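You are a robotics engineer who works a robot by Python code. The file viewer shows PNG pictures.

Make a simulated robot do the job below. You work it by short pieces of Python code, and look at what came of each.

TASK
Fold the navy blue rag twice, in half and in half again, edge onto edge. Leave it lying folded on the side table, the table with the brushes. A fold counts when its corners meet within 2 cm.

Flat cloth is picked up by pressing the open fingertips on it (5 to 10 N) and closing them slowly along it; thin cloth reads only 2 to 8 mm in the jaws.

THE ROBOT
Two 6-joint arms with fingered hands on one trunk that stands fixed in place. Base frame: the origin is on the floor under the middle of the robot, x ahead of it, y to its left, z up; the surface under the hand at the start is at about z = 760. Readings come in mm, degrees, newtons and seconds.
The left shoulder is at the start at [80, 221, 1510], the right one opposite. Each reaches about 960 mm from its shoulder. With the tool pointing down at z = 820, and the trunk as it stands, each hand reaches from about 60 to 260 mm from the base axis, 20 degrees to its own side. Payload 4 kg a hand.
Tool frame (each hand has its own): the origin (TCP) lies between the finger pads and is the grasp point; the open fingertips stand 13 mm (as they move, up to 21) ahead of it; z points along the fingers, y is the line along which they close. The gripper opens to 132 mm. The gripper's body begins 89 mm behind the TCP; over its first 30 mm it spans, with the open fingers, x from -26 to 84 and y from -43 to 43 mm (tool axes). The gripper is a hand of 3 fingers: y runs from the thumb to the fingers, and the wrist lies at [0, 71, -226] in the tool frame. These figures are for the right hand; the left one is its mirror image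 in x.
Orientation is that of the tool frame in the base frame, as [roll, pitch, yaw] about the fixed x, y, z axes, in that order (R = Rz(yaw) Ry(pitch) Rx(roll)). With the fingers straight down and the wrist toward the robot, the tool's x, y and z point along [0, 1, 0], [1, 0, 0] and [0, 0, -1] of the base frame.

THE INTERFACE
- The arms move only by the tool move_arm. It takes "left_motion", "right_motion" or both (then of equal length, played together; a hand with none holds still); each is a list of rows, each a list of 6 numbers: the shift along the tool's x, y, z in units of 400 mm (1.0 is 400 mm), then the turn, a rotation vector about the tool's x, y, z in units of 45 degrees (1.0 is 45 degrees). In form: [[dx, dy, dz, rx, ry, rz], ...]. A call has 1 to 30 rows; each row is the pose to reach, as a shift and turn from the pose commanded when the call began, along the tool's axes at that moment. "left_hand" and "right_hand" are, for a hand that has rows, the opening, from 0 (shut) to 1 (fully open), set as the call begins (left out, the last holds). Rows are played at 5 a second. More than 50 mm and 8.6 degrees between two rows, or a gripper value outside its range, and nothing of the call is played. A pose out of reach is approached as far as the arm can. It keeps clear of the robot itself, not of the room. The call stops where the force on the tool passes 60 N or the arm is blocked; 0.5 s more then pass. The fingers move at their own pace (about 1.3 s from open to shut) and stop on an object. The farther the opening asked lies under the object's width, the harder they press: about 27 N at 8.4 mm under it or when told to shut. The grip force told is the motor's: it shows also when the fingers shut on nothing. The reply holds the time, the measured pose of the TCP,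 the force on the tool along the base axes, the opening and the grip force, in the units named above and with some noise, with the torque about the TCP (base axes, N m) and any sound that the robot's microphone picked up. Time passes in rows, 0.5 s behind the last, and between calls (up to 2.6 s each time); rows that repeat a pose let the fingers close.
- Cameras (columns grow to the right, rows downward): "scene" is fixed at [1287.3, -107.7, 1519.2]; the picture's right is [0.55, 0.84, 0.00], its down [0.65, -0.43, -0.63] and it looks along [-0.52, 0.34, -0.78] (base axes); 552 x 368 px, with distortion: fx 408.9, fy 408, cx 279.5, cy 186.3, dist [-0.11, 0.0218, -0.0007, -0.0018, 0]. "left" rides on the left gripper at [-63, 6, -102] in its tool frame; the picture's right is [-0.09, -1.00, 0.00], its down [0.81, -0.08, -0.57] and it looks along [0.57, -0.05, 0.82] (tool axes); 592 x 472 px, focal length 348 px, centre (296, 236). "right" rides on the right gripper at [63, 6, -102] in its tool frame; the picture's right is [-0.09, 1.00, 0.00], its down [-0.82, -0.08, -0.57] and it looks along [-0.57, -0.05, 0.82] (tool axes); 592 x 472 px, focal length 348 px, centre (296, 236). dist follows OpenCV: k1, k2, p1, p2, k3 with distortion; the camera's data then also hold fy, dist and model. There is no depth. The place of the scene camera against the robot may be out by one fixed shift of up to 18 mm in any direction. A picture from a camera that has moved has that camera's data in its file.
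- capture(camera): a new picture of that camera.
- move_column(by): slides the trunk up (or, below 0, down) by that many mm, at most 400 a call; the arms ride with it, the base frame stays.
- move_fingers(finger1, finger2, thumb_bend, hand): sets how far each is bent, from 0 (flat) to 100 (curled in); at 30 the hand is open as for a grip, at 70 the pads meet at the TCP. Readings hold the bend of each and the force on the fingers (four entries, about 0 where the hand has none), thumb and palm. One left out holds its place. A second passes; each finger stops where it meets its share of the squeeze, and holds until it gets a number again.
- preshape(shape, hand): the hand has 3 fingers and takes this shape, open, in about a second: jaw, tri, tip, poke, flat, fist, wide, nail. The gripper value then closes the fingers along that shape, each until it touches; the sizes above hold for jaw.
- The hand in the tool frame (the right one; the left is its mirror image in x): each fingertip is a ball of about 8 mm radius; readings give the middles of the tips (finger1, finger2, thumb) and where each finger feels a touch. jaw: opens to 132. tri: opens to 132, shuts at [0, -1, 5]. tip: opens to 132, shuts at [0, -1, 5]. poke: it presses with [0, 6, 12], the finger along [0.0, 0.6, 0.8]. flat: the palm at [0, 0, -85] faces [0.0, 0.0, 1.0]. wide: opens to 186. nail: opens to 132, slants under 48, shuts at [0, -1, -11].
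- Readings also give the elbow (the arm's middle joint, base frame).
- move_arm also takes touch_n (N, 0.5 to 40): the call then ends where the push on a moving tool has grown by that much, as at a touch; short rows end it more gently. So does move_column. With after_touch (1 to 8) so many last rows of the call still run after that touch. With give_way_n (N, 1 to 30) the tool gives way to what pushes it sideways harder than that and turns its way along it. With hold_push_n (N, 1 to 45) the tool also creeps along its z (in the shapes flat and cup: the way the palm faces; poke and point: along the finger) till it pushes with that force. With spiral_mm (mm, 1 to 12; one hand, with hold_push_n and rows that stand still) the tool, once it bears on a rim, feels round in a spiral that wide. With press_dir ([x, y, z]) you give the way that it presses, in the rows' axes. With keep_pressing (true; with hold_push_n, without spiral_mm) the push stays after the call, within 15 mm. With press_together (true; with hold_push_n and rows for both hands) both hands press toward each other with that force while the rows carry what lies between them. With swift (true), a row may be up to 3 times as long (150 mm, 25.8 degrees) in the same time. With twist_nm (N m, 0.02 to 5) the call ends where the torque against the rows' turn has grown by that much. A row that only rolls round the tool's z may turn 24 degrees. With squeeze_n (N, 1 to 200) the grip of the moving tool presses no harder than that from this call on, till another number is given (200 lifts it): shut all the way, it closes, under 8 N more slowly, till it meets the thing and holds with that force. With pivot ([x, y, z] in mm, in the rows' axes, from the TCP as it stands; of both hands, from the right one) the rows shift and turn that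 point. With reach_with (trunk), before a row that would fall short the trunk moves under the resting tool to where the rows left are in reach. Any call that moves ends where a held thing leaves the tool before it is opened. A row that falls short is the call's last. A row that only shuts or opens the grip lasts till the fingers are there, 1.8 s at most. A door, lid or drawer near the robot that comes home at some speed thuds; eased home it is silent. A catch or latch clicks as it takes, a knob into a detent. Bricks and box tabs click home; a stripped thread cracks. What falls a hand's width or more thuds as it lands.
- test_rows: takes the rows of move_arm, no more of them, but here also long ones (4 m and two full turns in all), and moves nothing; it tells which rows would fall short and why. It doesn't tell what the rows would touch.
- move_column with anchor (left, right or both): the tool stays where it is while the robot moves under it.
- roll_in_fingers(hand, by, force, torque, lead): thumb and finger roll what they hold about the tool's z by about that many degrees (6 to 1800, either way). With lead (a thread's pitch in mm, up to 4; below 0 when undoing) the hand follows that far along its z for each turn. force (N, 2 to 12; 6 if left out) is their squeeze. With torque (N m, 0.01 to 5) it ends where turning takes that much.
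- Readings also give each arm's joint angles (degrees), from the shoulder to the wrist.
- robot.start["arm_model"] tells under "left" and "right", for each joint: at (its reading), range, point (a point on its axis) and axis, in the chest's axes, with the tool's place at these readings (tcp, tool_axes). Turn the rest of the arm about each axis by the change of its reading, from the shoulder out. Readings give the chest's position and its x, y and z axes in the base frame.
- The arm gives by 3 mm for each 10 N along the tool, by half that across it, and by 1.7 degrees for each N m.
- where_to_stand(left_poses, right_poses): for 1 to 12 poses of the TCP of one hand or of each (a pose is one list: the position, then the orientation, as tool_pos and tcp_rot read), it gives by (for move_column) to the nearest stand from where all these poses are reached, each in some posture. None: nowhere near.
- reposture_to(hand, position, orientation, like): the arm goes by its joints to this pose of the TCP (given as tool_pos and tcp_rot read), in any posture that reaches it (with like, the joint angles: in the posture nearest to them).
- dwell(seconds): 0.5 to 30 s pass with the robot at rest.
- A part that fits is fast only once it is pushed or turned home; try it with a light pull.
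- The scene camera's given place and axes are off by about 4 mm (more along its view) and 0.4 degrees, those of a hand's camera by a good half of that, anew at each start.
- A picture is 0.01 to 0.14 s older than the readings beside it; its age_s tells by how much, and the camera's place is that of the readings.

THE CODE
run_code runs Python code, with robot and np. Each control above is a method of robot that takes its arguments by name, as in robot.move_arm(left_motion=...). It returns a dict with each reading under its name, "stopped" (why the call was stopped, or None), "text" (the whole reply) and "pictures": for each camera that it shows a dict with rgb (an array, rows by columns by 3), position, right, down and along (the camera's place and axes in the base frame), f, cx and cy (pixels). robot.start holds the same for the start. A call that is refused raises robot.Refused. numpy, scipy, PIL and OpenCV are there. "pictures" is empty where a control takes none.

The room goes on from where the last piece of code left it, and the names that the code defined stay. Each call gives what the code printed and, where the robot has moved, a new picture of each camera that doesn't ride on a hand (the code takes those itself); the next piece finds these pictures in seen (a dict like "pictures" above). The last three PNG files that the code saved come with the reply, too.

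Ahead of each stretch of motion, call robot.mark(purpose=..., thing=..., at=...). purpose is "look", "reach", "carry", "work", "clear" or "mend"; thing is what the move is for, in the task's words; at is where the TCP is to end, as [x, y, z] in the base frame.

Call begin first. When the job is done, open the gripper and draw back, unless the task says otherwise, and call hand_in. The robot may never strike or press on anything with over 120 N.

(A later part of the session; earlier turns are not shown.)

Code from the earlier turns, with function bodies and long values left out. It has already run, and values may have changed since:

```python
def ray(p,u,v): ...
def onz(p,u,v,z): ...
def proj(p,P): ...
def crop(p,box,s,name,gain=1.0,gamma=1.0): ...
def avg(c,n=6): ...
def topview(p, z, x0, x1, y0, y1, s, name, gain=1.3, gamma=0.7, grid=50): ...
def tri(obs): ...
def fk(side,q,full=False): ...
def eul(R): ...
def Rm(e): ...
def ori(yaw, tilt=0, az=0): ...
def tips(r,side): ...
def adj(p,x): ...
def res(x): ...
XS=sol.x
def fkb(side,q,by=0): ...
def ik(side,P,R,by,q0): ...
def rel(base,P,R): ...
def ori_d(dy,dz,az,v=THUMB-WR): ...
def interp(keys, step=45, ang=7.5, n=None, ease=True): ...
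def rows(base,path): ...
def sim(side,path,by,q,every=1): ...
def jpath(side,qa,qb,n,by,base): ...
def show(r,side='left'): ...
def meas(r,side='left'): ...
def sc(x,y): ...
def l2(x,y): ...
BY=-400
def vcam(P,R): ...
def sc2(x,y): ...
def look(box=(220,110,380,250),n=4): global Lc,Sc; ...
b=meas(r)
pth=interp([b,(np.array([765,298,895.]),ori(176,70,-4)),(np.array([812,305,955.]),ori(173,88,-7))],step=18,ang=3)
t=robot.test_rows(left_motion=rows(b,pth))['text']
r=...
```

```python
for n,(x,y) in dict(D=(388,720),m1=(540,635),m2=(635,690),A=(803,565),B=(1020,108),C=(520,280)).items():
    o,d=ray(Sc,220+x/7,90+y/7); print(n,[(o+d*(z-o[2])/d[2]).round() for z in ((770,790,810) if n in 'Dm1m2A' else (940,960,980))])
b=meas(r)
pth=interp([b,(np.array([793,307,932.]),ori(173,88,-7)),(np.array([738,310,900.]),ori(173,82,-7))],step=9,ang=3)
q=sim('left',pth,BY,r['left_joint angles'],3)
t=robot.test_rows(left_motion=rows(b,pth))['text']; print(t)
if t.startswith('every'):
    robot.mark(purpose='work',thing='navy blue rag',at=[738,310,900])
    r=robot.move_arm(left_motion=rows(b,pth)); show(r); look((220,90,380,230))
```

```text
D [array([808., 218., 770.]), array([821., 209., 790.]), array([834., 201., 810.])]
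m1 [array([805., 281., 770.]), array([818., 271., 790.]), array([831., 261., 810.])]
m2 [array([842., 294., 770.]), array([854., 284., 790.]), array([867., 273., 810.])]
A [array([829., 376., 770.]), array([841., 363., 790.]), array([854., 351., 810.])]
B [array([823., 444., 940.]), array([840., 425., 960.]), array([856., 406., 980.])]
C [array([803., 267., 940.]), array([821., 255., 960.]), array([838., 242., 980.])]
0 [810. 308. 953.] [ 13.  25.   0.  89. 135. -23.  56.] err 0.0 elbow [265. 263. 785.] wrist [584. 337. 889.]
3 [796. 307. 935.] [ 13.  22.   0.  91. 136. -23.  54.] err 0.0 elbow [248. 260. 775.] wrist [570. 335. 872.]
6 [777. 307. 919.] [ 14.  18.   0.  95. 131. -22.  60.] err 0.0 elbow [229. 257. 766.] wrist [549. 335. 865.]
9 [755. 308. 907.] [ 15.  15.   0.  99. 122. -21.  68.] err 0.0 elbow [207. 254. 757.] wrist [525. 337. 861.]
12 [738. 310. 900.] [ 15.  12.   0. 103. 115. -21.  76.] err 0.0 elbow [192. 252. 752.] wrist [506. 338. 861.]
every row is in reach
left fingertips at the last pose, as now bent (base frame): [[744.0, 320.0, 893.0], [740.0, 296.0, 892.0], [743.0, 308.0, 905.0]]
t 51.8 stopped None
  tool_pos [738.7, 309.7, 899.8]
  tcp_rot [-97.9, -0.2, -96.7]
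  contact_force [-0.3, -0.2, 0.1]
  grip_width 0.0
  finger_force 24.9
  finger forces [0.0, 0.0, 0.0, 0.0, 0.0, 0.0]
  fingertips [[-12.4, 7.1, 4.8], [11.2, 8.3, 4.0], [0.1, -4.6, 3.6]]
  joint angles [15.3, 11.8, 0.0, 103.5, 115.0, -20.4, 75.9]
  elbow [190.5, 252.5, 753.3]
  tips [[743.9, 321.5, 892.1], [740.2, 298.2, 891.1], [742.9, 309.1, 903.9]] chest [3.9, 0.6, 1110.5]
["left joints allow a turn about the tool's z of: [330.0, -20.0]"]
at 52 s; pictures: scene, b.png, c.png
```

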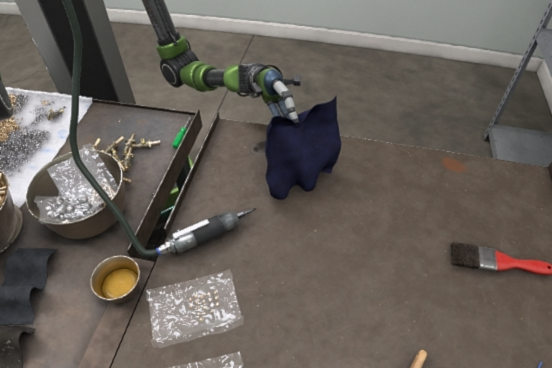

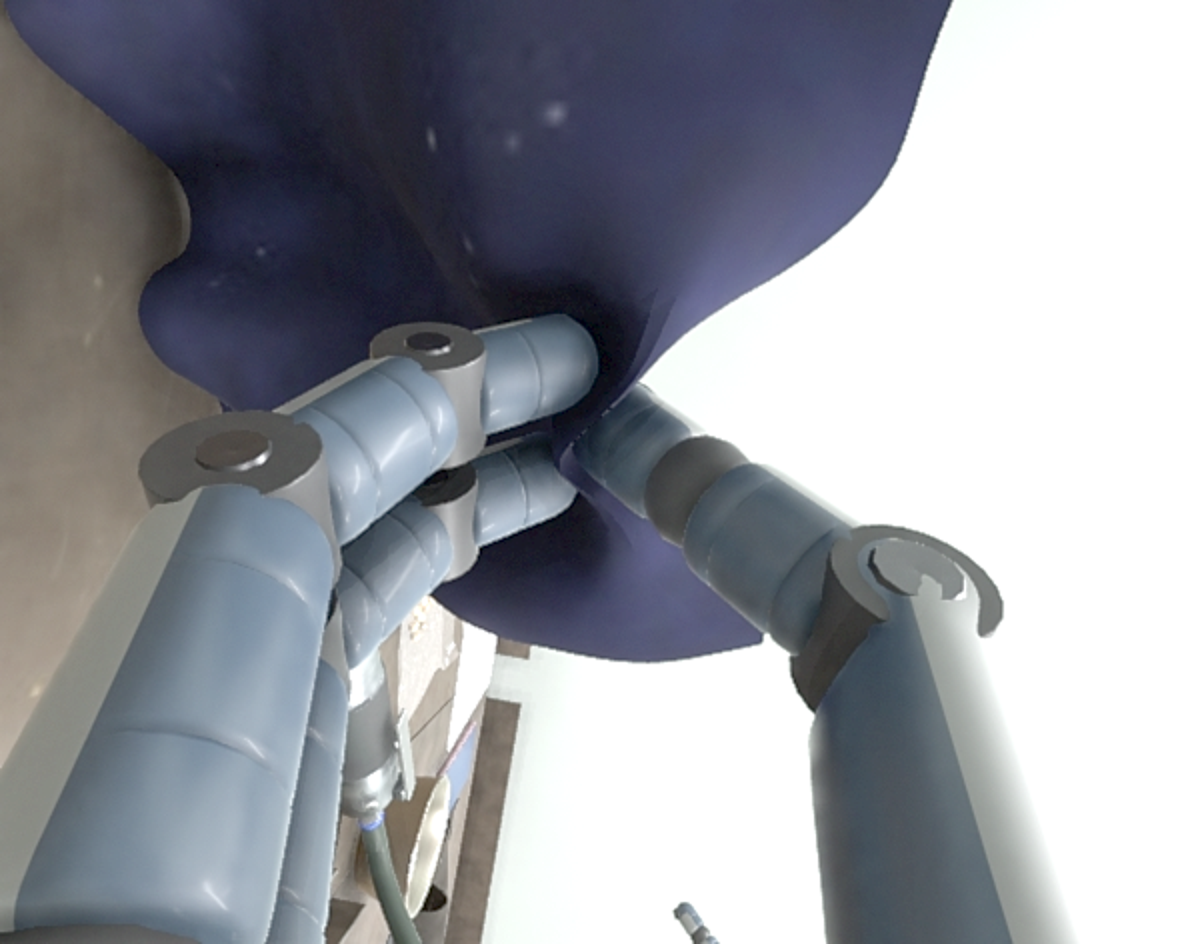

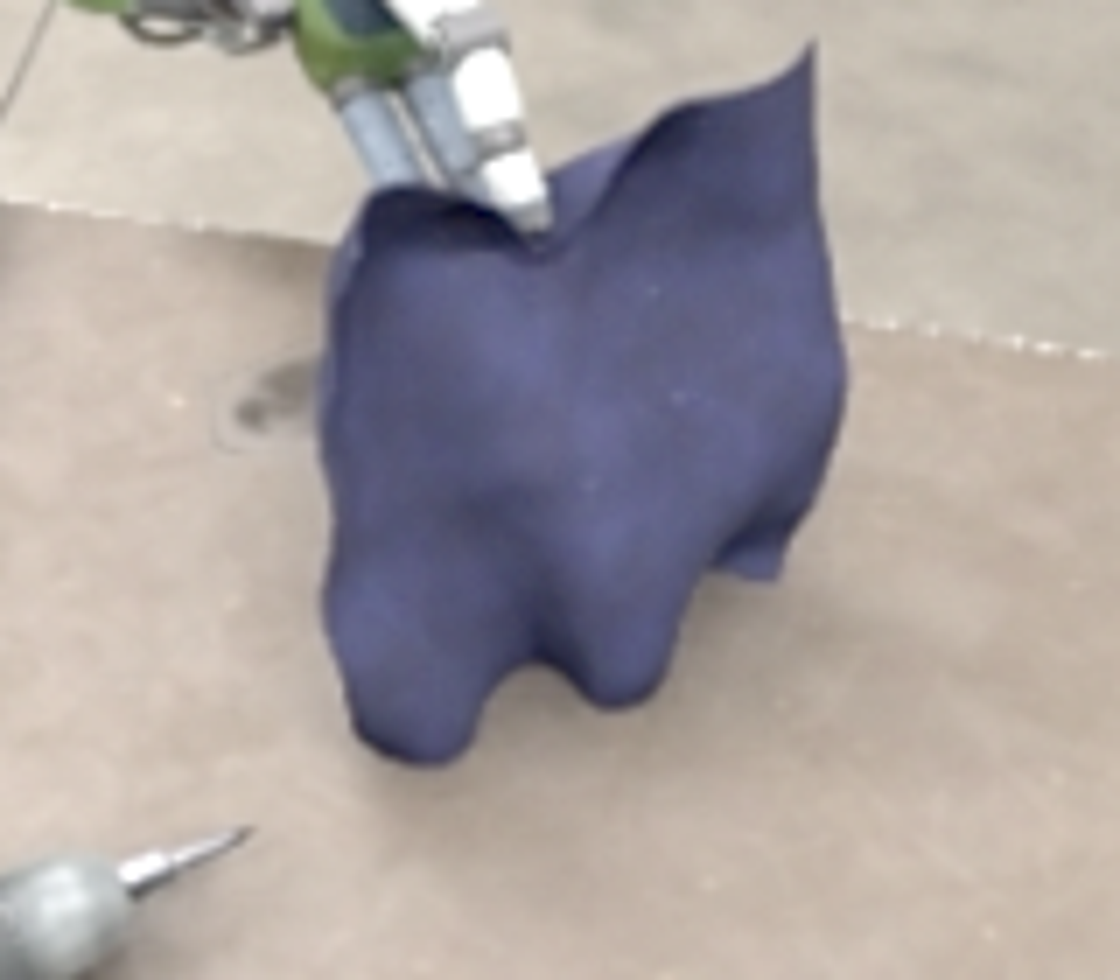

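```python
b=meas(r)
pth=interp([b,(np.array([688,314,897.]),ori(173,78,-7)),(np.array([662,316,858.]),ori(173,62,-7))],step=10,ang=3)
q=sim('left',pth,BY,r['left_joint angles'],3)
t=robot.test_rows(left_motion=rows(b,pth))['text']; print(t)
if t.startswith('every'):
    robot.mark(purpose='work',thing='navy blue rag',at=[662,316,858])
    r=robot.move_arm(left_motion=rows(b,pth)); show(r); look((210,80,370,220))
```

```text
0 [735. 310. 900.] [ 15.  12.   0. 103. 114. -20.  77.] err 0.0 elbow [189. 251. 751.] wrist [503. 337. 862.]
3 [706. 312. 899.] [ 17.   8.   0. 109. 102. -21.  90.] err 0.0 elbow [167. 247. 745.] wrist [473. 340. 869.]
6 [684. 314. 896.] [ 18.   6.   0. 114.  86. -23. 106.] err 0.0 elbow [151. 245. 741.] wrist [450. 343. 881.]
9 [669. 316. 878.] [ 19.   5.   0. 119.  63. -28. 129.] err 0.0 elbow [146. 244. 740.] wrist [435. 344. 897.]
12 [662. 316. 858.] [ 19.   5.   0. 120.  53. -33. 137.] err 0.0 elbow [145. 244. 740.] wrist [431. 344. 902.]
every row is in reach
left fingertips at the last pose, as now bent (base frame): [[664.0, 327.0, 850.0], [660.0, 304.0, 850.0], [667.0, 315.0, 862.0]]
t 55.6 stopped None
  tool_pos [660.5, 314.1, 859.9]
  tcp_rot [-118.1, 0.0, -97.4]
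  contact_force [-1.9, 0.1, 0.3]
  grip_width 0.0
  finger_force 25.4
  finger forces [0.1, 0.0, 0.0, 0.0, 0.1, 0.0]
  fingertips [[-12.4, 7.1, 4.8], [11.7, 7.9, 4.7], [0.1, -4.6, 3.6]]
  joint angles [19.7, 4.4, 0.0, 120.6, 53.4, -33.6, 137.7]
  elbow [141.8, 243.4, 739.5]
  tips [[663.0, 326.3, 851.4], [659.4, 302.4, 850.7], [665.8, 313.3, 862.3]] chest [3.7, 0.6, 1110.5]
["left joints allow a turn about the tool's z of: [130.0, -10.0]"]
at 56 s; pictures: scene, b.png, c.png
```

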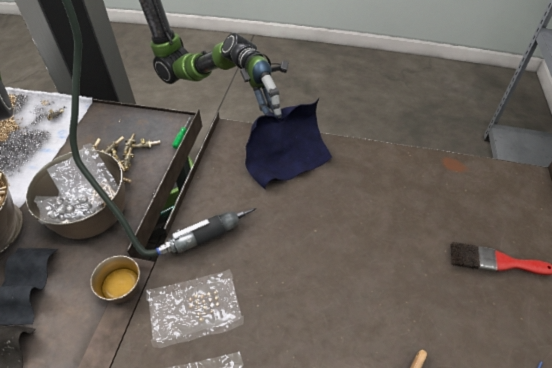

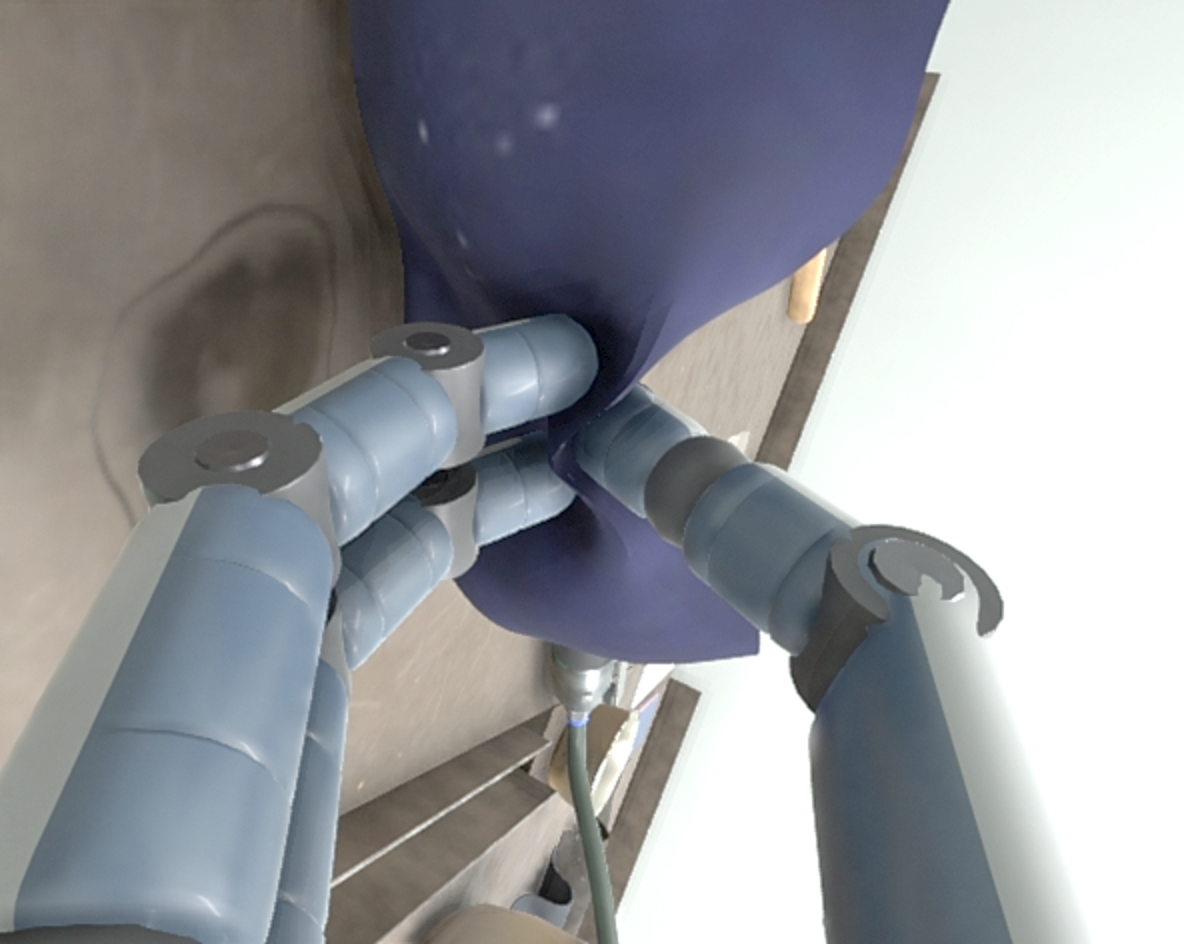

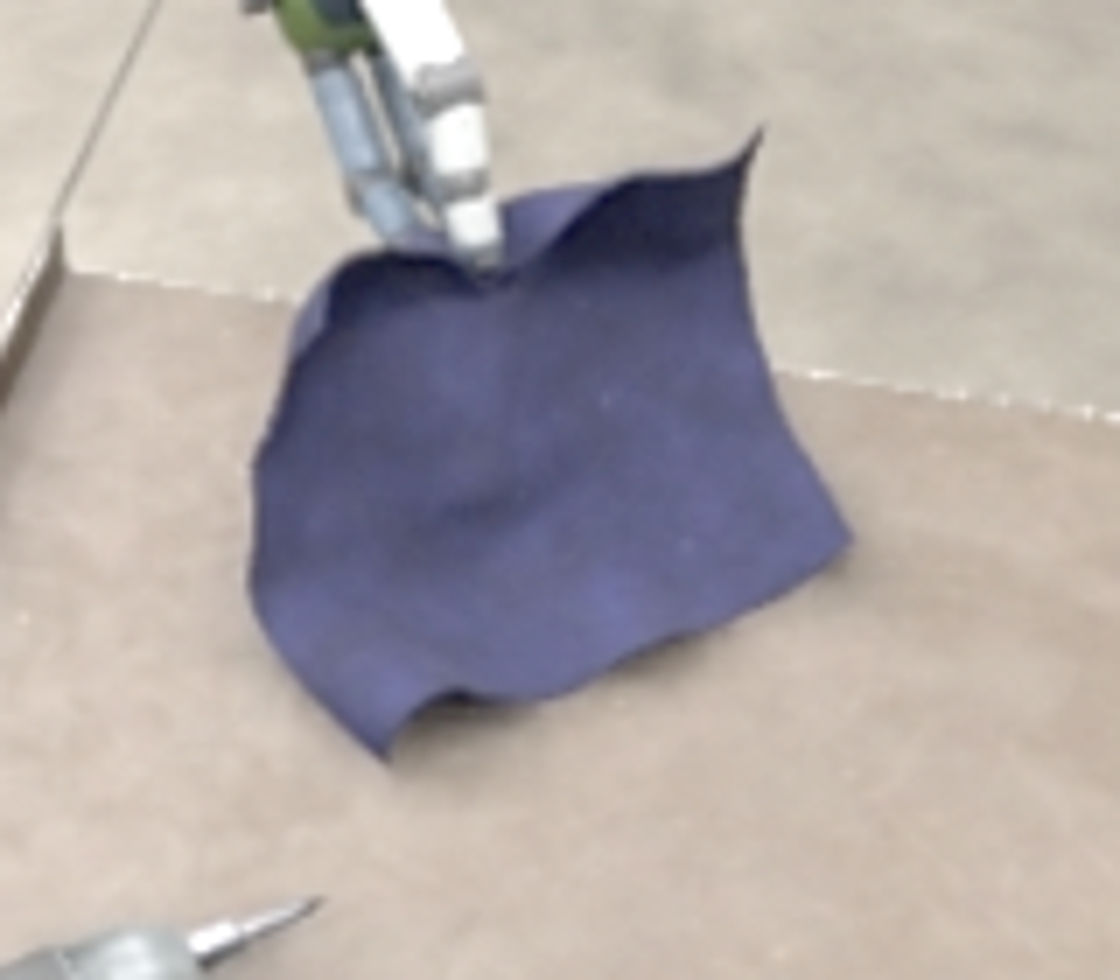

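```python
def spx(x,y,box=(210,80)): return (box[0]+x/7-.5,box[1]+y/7-.5)
print('D',onz(Sc,*spx(388,765),763).round(),'A',onz(Sc,*spx(853,540),765).round(),'mid',onz(Sc,*spx(580,688),764).round())
b=meas(r)
pth=interp([b,(np.array([684,312,840.]),ori(174,33,-6)),(np.array([718,308,815.]),ori(175,5,-5))],step=10,ang=4.5)
q=sim('left',pth,BY,r['left_joint angles'],3)
t=robot.test_rows(left_motion=rows(b,pth))['text']; print(t)
if t.startswith('every'):
    robot.mark(purpose='work',thing='navy blue rag',at=[718,308,815])
    r=robot.move_arm(left_motion=rows(b,pth)); show(r); look((210,80,370,220))
```

```text
D [779. 207. 763.] A [784. 401. 765.] mid [787. 280. 764.]
0 [661. 314. 859.] [ 19.   5.   0. 120.  50. -35. 140.] err 0.0 elbow [149. 245. 741.] wrist [432. 343. 909.]
3 [669. 313. 852.] [ 18.  11.   0. 120.  34. -47. 155.] err 0.0 elbow [183. 254. 749.] wrist [453. 339. 945.]
6 [680. 312. 843.] [ 15.  18.   0. 116.  24. -60. 163.] err 0.0 elbow [227. 262. 766.] wrist [488. 333. 980.]
9 [692. 311. 834.] [ 13.  26.   0. 110.  18. -72. 166.] err 0.0 elbow [272. 266. 790.] wrist [ 532.  327. 1007.]
12 [707. 309. 823.] [ 11.  34.   0.  99.  13. -81. 168.] err 0.0 elbow [315. 267. 820.] wrist [ 586.  321. 1026.]
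15 [718. 308. 815.] [ 10.  40.   0.  90.  10. -85. 169.] err 0.0 elbow [344. 267. 846.] wrist [ 628.  316. 1034.]
every row is in reach
left fingertips at the last pose, as now bent (base frame): [[713.0, 322.0, 808.0], [710.0, 298.0, 808.0], [724.0, 309.0, 810.0]]
t 59.2 stopped None
  tool_pos [719.1, 308.7, 814.3]
  tcp_rot [-175.1, 0.0, -95.1]
  contact_force [0.5, -0.2, -0.7]
  grip_width 0.0
  finger_force 24.6
  finger forces [0.1, 0.0, 0.1, 0.0, 0.1, 0.0]
  fingertips [[-12.1, 7.6, 4.7], [12.6, 9.2, 4.8], [0.2, -4.7, 2.6]]
  joint angles [10.1, 39.5, 0.0, 90.5, 10.8, -86.0, 168.4]
  elbow [344.3, 267.4, 843.8]
  tips [[713.0, 321.4, 809.0], [709.3, 296.9, 808.7], [724.0, 308.1, 812.1]] chest [4.6, 0.6, 1110.5]
["left joints allow a turn about the tool's z of: [80.0, 0.0]"]
at 59 s; pictures: scene, b.png, c.png
```

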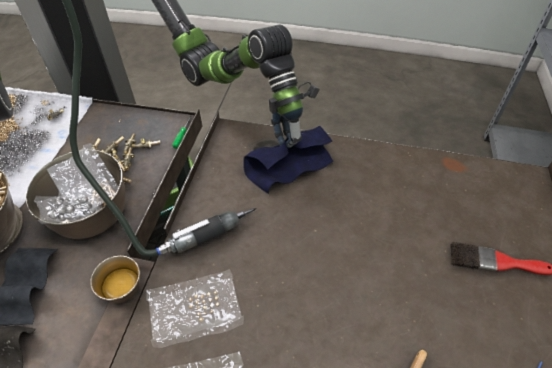

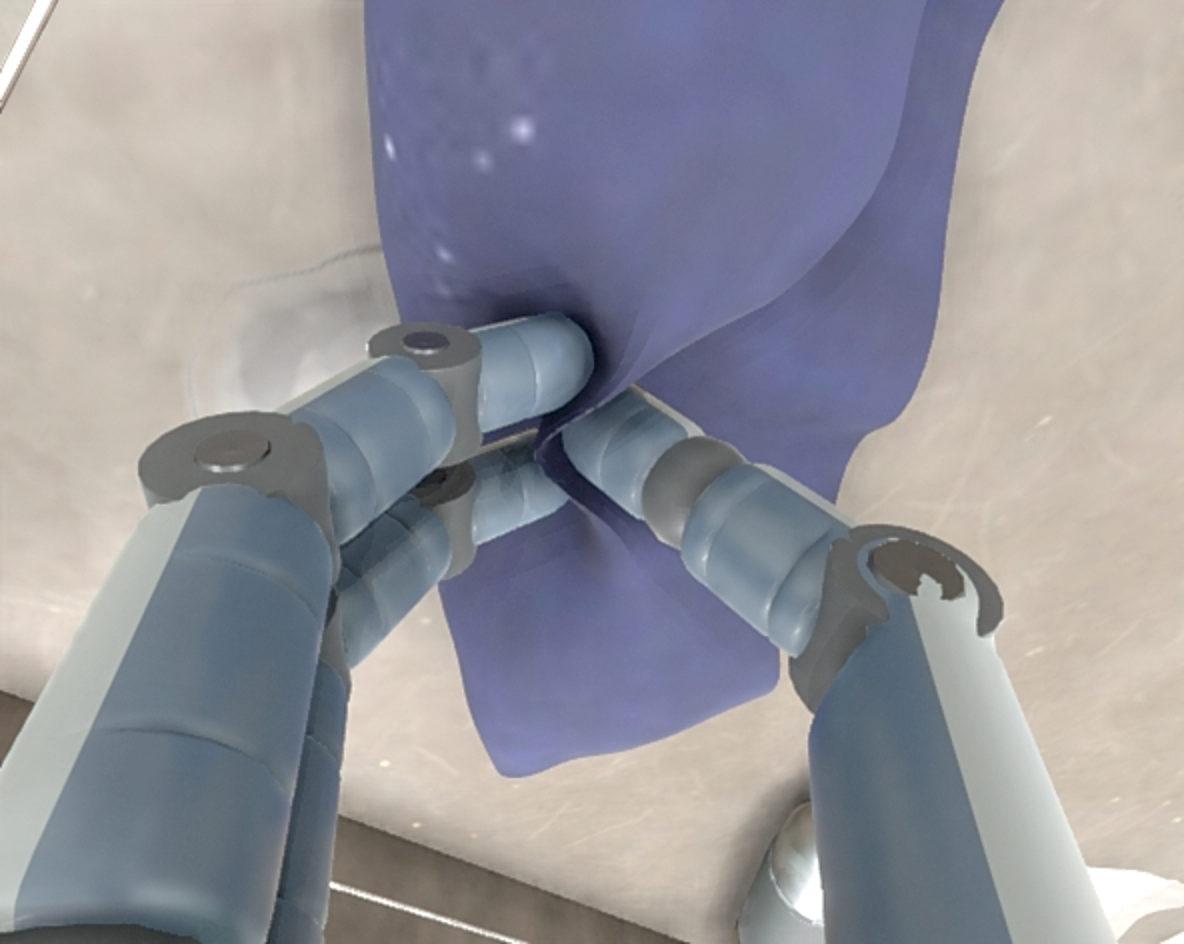

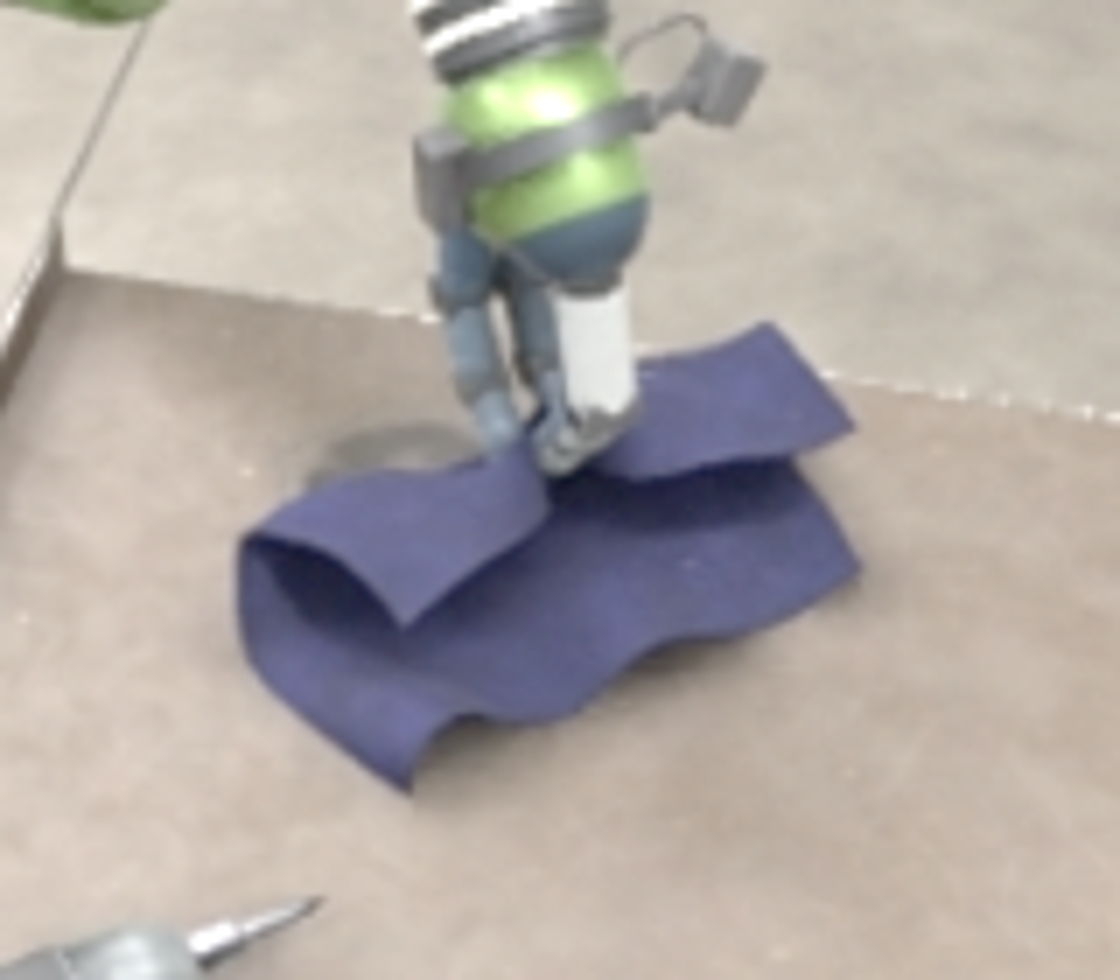

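```python
print('D',onz(Sc,*spx(410,795),763).round(),'A',onz(Sc,*spx(862,570),766).round(),'mid',onz(Sc,*spx(560,720),764).round())
print('C',tri([(Sc,*spx(403,627)),(Lc,*l2(779,688))]))
print('B',[onz(Sc,*spx(855,428),z).round() for z in (790,800,810,820)])
print('foldR',tri([(Sc,*spx(243,540)),(Lc,*l2(510,776))]))
print('bottom edge L',[onz(Lc,*l2(*p),766).round() for p in [(1003,0),(960,130),(935,330),(900,420),(840,490)]])
print('top edge L',[onz(Lc,*l2(*p),805).round() for p in [(925,0),(895,150),(800,275),(680,350)]])
```

```text
D [794. 206. 763.] A [798. 394. 766.] mid [795. 266. 764.]
C (array([765.8, 224.8, 807.5]), [2.7, 2.7])
B [array([757., 420., 790.]), array([765., 413., 800.]), array([772., 405., 810.]), array([780., 398., 820.])]
foldR (array([698.6, 199.1, 807.8]), [1.4, 1.4])
bottom edge L [array([799., 371., 766.]), array([798., 349., 766.]), array([806., 305., 766.]), array([804., 280., 766.]), array([792., 258., 766.])]
top edge L [array([765., 372., 805.]), array([765., 353., 805.]), array([754., 334., 805.]), array([735., 321., 805.])]
at 59 s; pictures: none, as the robot has not moved
```

```python
b=meas(r)
pth=interp([b,(np.array([736,299,800.]),ori(176,2,-4)),(np.array([746,294,786.]),ori(176,0,-4))],step=7,ang=3)
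robot.mark(purpose='work',thing='navy blue rag',at=[746,294,786])
r=robot.move_arm(left_motion=rows(b,pth)); show(r); look((210,80,370,220))
```

```text
t 61.4 stopped None
  tool_pos [746.5, 295.4, 786.7]
  tcp_rot [-179.8, -0.1, -93.9]
  contact_force [0.6, 0.4, -0.4]
  grip_width 0.0
  finger_force 24.9
  finger forces [0.1, 0.0, 0.0, 0.0, 0.0, 0.0]
  fingertips [[-12.1, 7.6, 4.7], [12.6, 9.2, 4.8], [-0.4, -4.0, 2.5]]
  joint angles [7.7, 43.7, 0.0, 78.4, 7.6, -82.3, 170.2]
  elbow [364.7, 258.0, 866.2]
  tips [[739.8, 308.0, 782.0], [736.5, 283.4, 781.9], [750.5, 295.5, 784.2]] chest [4.7, 0.5, 1110.5]
["left joints allow a turn about the tool's z of: [100.0, 0.0]"]
at 61 s; pictures: scene, b.png, c.png
```

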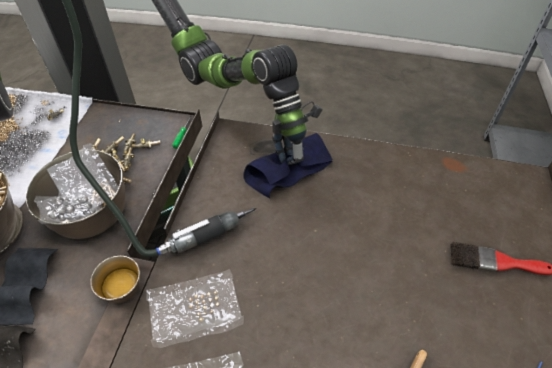

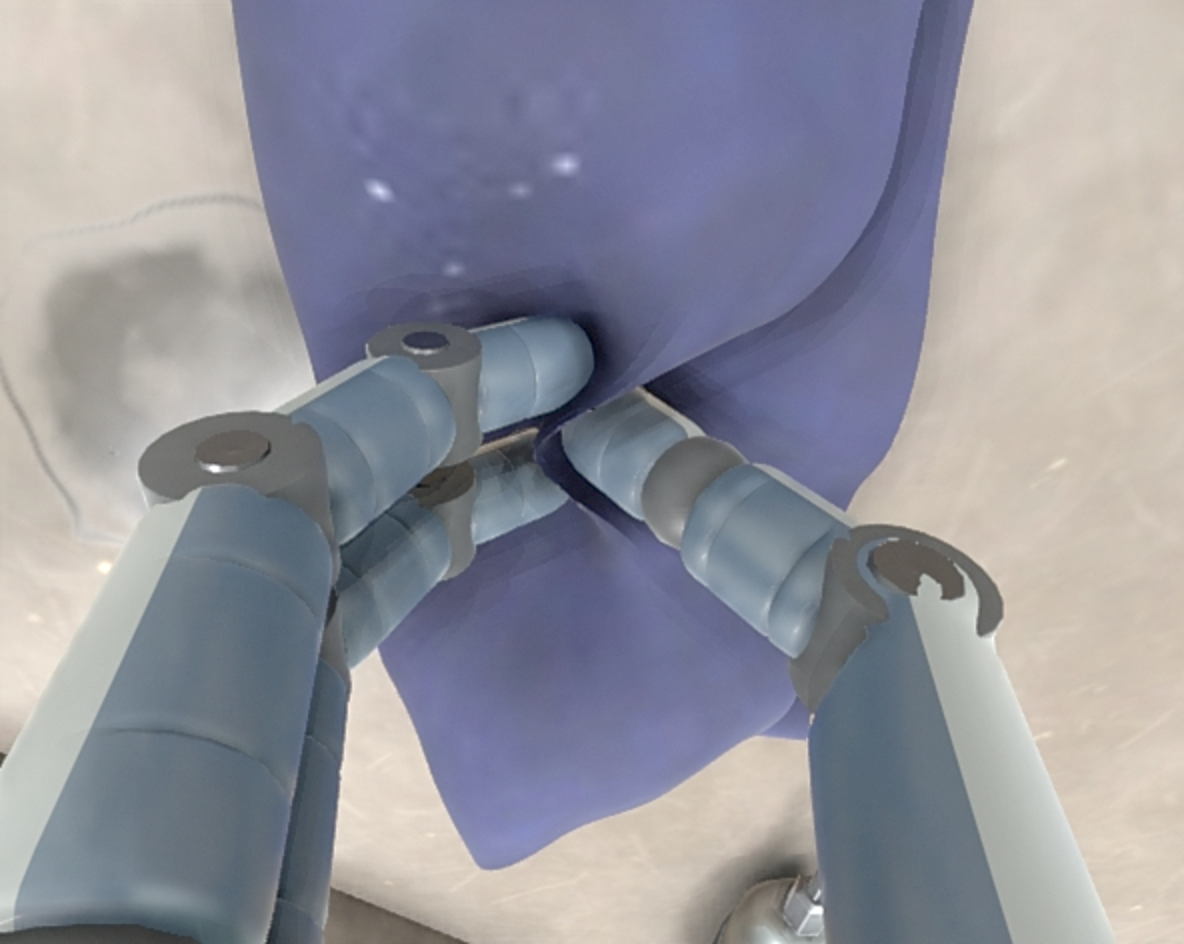

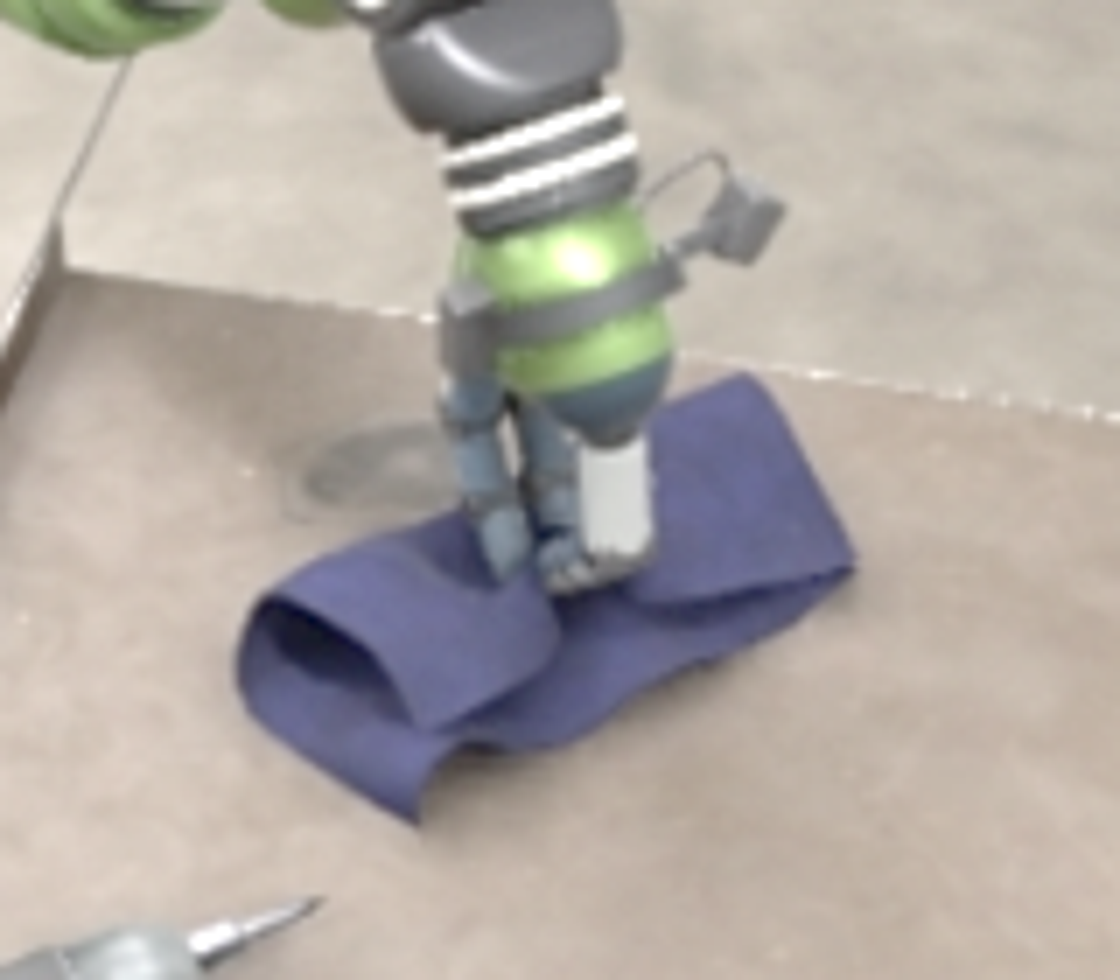

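```python
print('D',onz(Sc,*spx(418,825),763).round(),'A',onz(Sc,*spx(855,572),766).round(),'C',tri([(Sc,*spx(425,730)),(Lc,*l2(797,695))]))
b=meas(r)
robot.mark(purpose='work',thing='navy blue rag',at=[753,291,785])
r=robot.move_arm(left_motion=rows(b,[(b[0]+d,b[1]) for d in([3,-2,-1],[7,-4,-2])]))
b=meas(r)
robot.mark(purpose='clear',thing='navy blue rag',at=[772,290,787])
r=robot.move_arm(left_motion=rows(b,[(b[0]+d,b[1]) for d in([9,-.5,1],[17,-1,2],[19,-1,2])]),left_hand=42/132); show(r); look((210,80,370,220))
```

```text
D [806. 201. 763.] A [797. 392. 766.] C (array([792.8, 218.6, 783.7]), [5.2, 5.2])
t 63.3 stopped None
  tool_pos [771.7, 289.8, 785.6]
  tcp_rot [-179.9, -0.1, -93.9]
  contact_force [0.1, 0.0, 0.4]
  grip_width 43.5
  finger_force 0.1
  finger forces [0.0, 0.0, 0.0, 0.1, 0.0, 0.0]
  fingertips [[-13.0, 28.8, 4.7], [12.4, 28.5, 4.7], [0.6, -31.8, 4.2]]
  joint angles [6.9, 47.5, 0.0, 71.0, 7.1, -78.7, 170.5]
  elbow [381.7, 257.9, 884.1]
  tips [[743.9, 304.7, 780.8], [742.4, 279.4, 780.9], [803.4, 287.0, 781.5]] chest [5.6, 0.3, 1109.5]
["left joints allow a turn about the tool's z of: [90.0, 0.0]"]
at 63 s; pictures: scene, b.png, c.png
```

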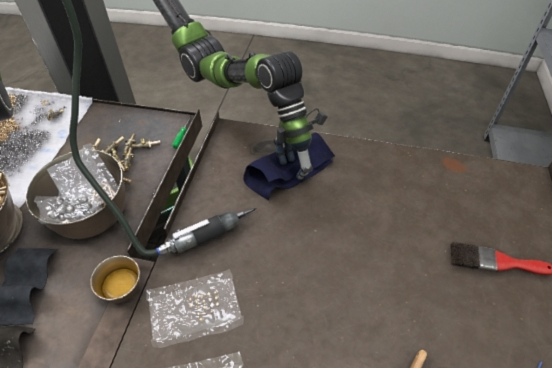

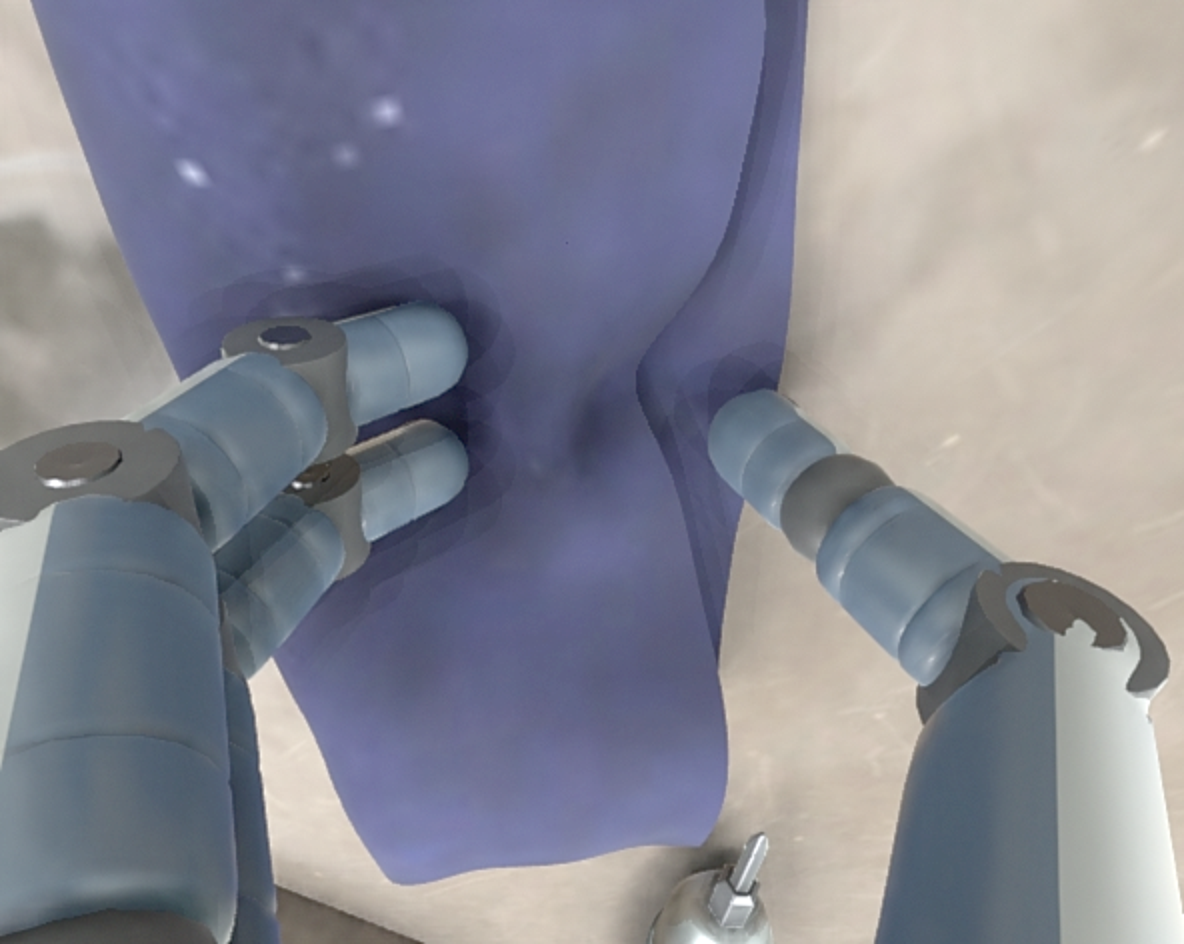

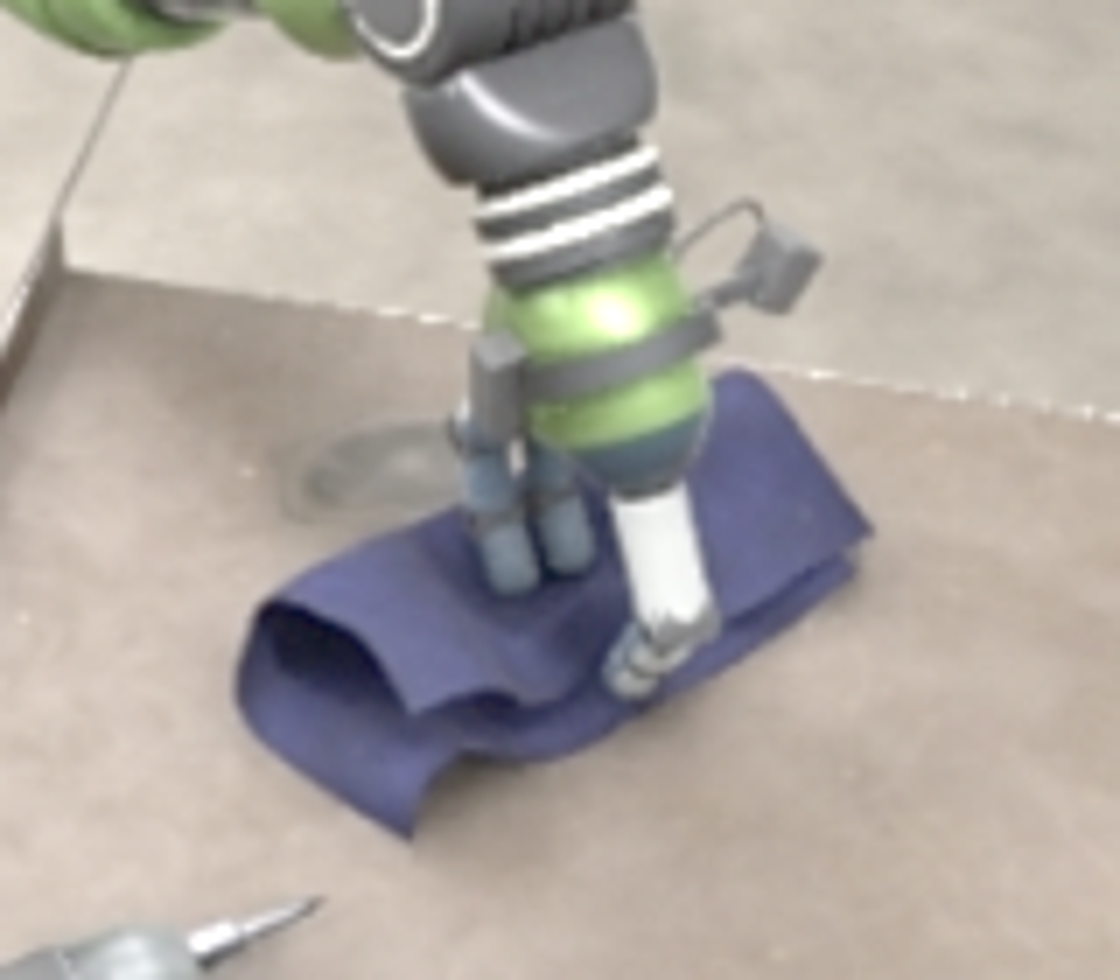

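```python
print('D',onz(Sc,*spx(410,840),763).round(),'A',onz(Sc,*spx(855,575),766).round(),'C',tri([(Sc,*spx(413,712)),(Lc,*l2(700,845))]))
b=meas(r)
robot.mark(purpose='clear',thing='navy blue rag',at=[770,290,820])
r=robot.move_arm(left_motion=rows(b,[(b[0]+[0,0,k],b[1]) for k in(4,10,17,24,30,34)])); show(r); look((210,80,370,220))
```

```text
D [810. 196. 763.] A [798. 391. 766.] C (array([797.8, 204.7, 812.3]), [1.3, 1.3])
t 65.0 stopped None
  tool_pos [772.2, 289.9, 819.0]
  tcp_rot [-179.8, -0.1, -93.9]
  contact_force [0.8, -0.3, 0.4]
  grip_width 43.0
  finger_force 0.0
  finger forces [0.1, 0.0, 0.0, 0.0, 0.1, 0.0]
  fingertips [[-13.0, 28.8, 4.7], [12.4, 28.5, 4.7], [0.0, -29.9, 4.2]]
  joint angles [6.9, 50.0, 0.0, 72.2, 7.0, -82.3, 170.9]
  elbow [387.1, 256.9, 898.0]
  tips [[744.4, 304.8, 814.2], [742.9, 279.5, 814.2], [802.0, 287.9, 814.9]] chest [5.6, 0.3, 1109.5]
["left joints allow a turn about the tool's z of: [90.0, 0.0]"]
at 65 s; pictures: scene, b.png, c.png
```

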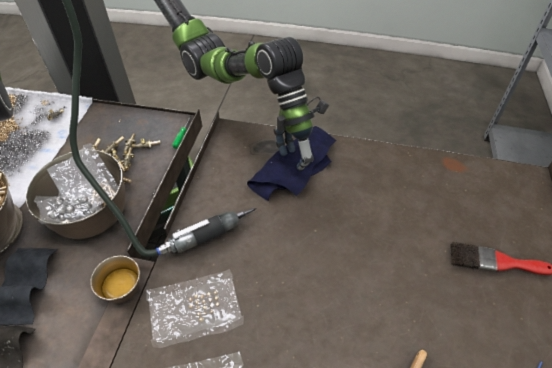

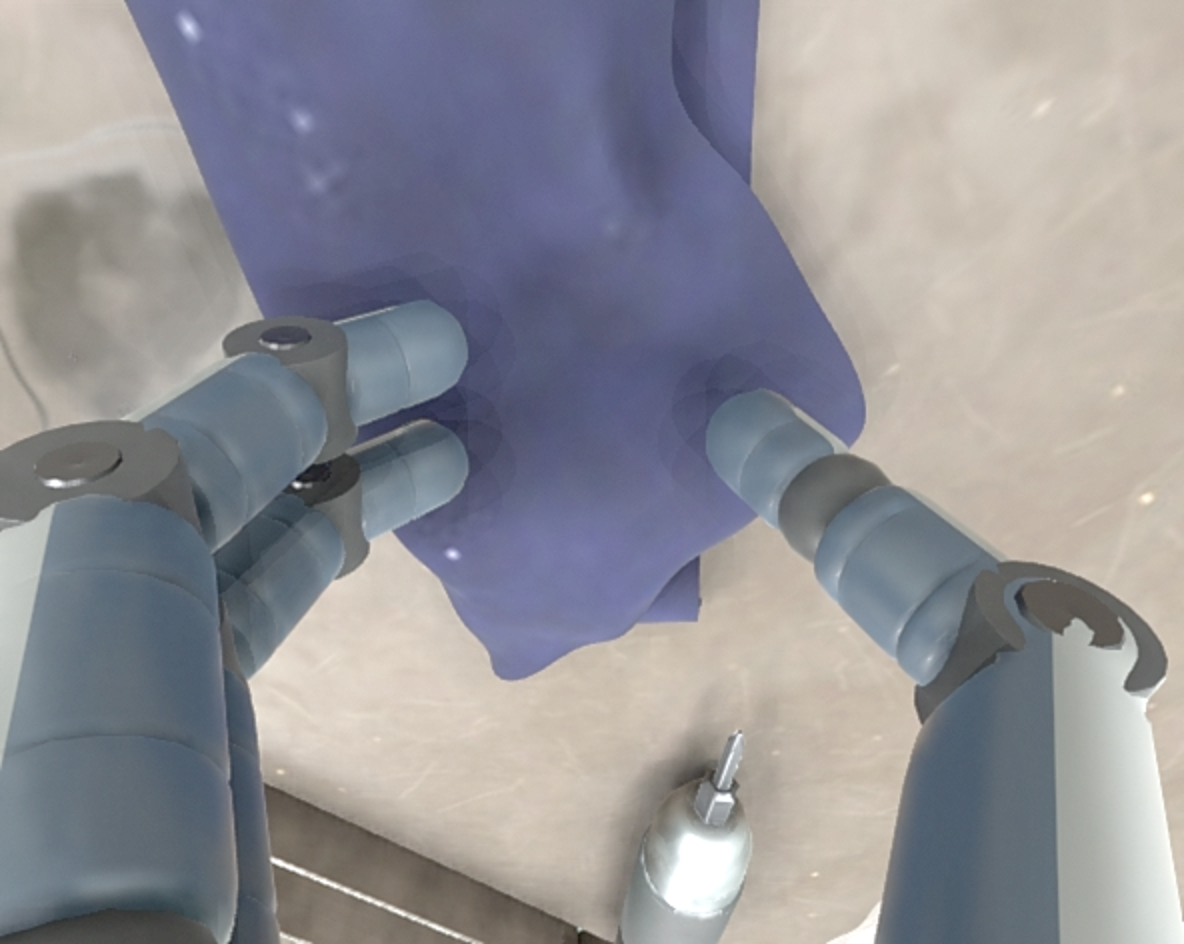

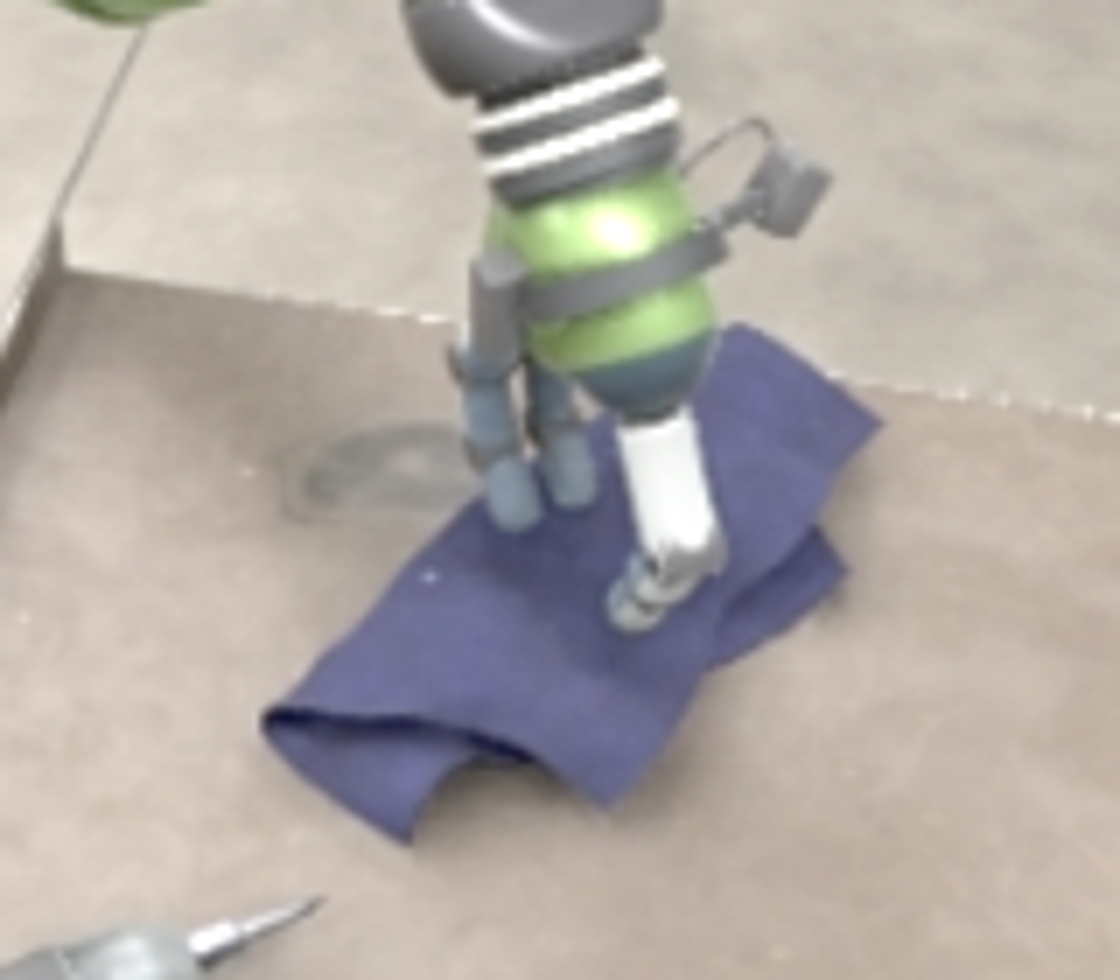

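```python
for n,a,c in [('foldend',(265,718),(505,678)),('D',(408,845),(697,620)),('speck',(430,576),(452,553))]: print(n,tri([(Sc,*spx(*a)),(Lc,*l2(*c))]))
b=meas(r)
Pw,Rw=np.array([795,305,920.]),ori(100,16,5)
pth=interp([b,(b[0]+[2,2,40],ori(172,2,5)),(Pw,Rw)],step=22,ang=7.5)
q=sim('left',pth,BY,r['left_joint angles'],4)
print((2*proj(vcam(Pw,Rw),[[740,190,770],[810,196,763],[850,255,780],[760,440,790],[680,400,790]])).round())
robot.mark(purpose='clear',thing='navy blue rag',at=[795,305,920])
r=robot.move_arm(left_motion=rows(b,pth[:4]))
b=meas(r)
r=robot.move_arm(left_motion=rows(b,pth[4:]),left_hand=1); show(r); look((210,80,370,220))
_=topview(Lc,770,620,920,130,480,3,'a.png')
```

```text
foldend (array([750. , 175.6, 780.6]), [1.6, 1.6])
D (array([811.5, 191.1, 768.1]), [3.4, 3.4])
speck (array([742.9, 246.2, 801.8]), [1.1, 1.1])
0 [772. 290. 827.] [  7.  51.   0.  71.   8. -82. 170.] err 0.0 elbow [392. 259. 903.] wrist [ 700.  296. 1052.]
4 [777. 294. 878.] [  8.  54.   0.  73.  18. -87. 155.] err 0.0 elbow [402. 269. 922.] wrist [ 694.  313. 1098.]
8 [783. 299. 906.] [ 11.  58.   0.  70.  32. -94. 131.] err 0.0 elbow [411. 283. 942.] wrist [ 699.  338. 1123.]
12 [792. 304. 919.] [  13.   62.    0.   63.   42. -102.  107.] err 0.0 elbow [420. 297. 969.] wrist [ 715.  363. 1135.]
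14 [795. 305. 920.] [  13.   64.    0.   60.   44. -105.  100.] err 0.0 elbow [423. 300. 978.] wrist [ 721.  369. 1135.]
[[806. 519.]
 [848. 352.]
 [754. 206.]
 [165. 328.]
 [260. 560.]]
t 69.0 stopped None
  tool_pos [794.4, 306.4, 920.6]
  tcp_rot [-178.6, 15.7, -169.7]
  contact_force [0.2, 0.0, 0.8]
  grip_width 131.3
  finger_force 0.0
  finger forces [0.0, 0.0, 0.0, 0.1, 0.0, 0.0]
  fingertips [[-12.1, 74.2, 5.5], [11.3, 74.3, 5.7], [0.7, -75.5, 3.8]]
  joint angles [13.2, 63.1, 0.0, 62.0, 44.2, -105.8, 101.2]
  elbow [422.2, 301.4, 972.6]
  tips [[794.6, 381.7, 916.8], [772.4, 377.8, 910.3], [807.8, 232.0, 918.5]] chest [5.7, 0.6, 1109.5]
["left joints allow a turn about the tool's z of: [20.0, -70.0]"]
at 69 s; pictures: scene, b.png, c.png, a.png
```

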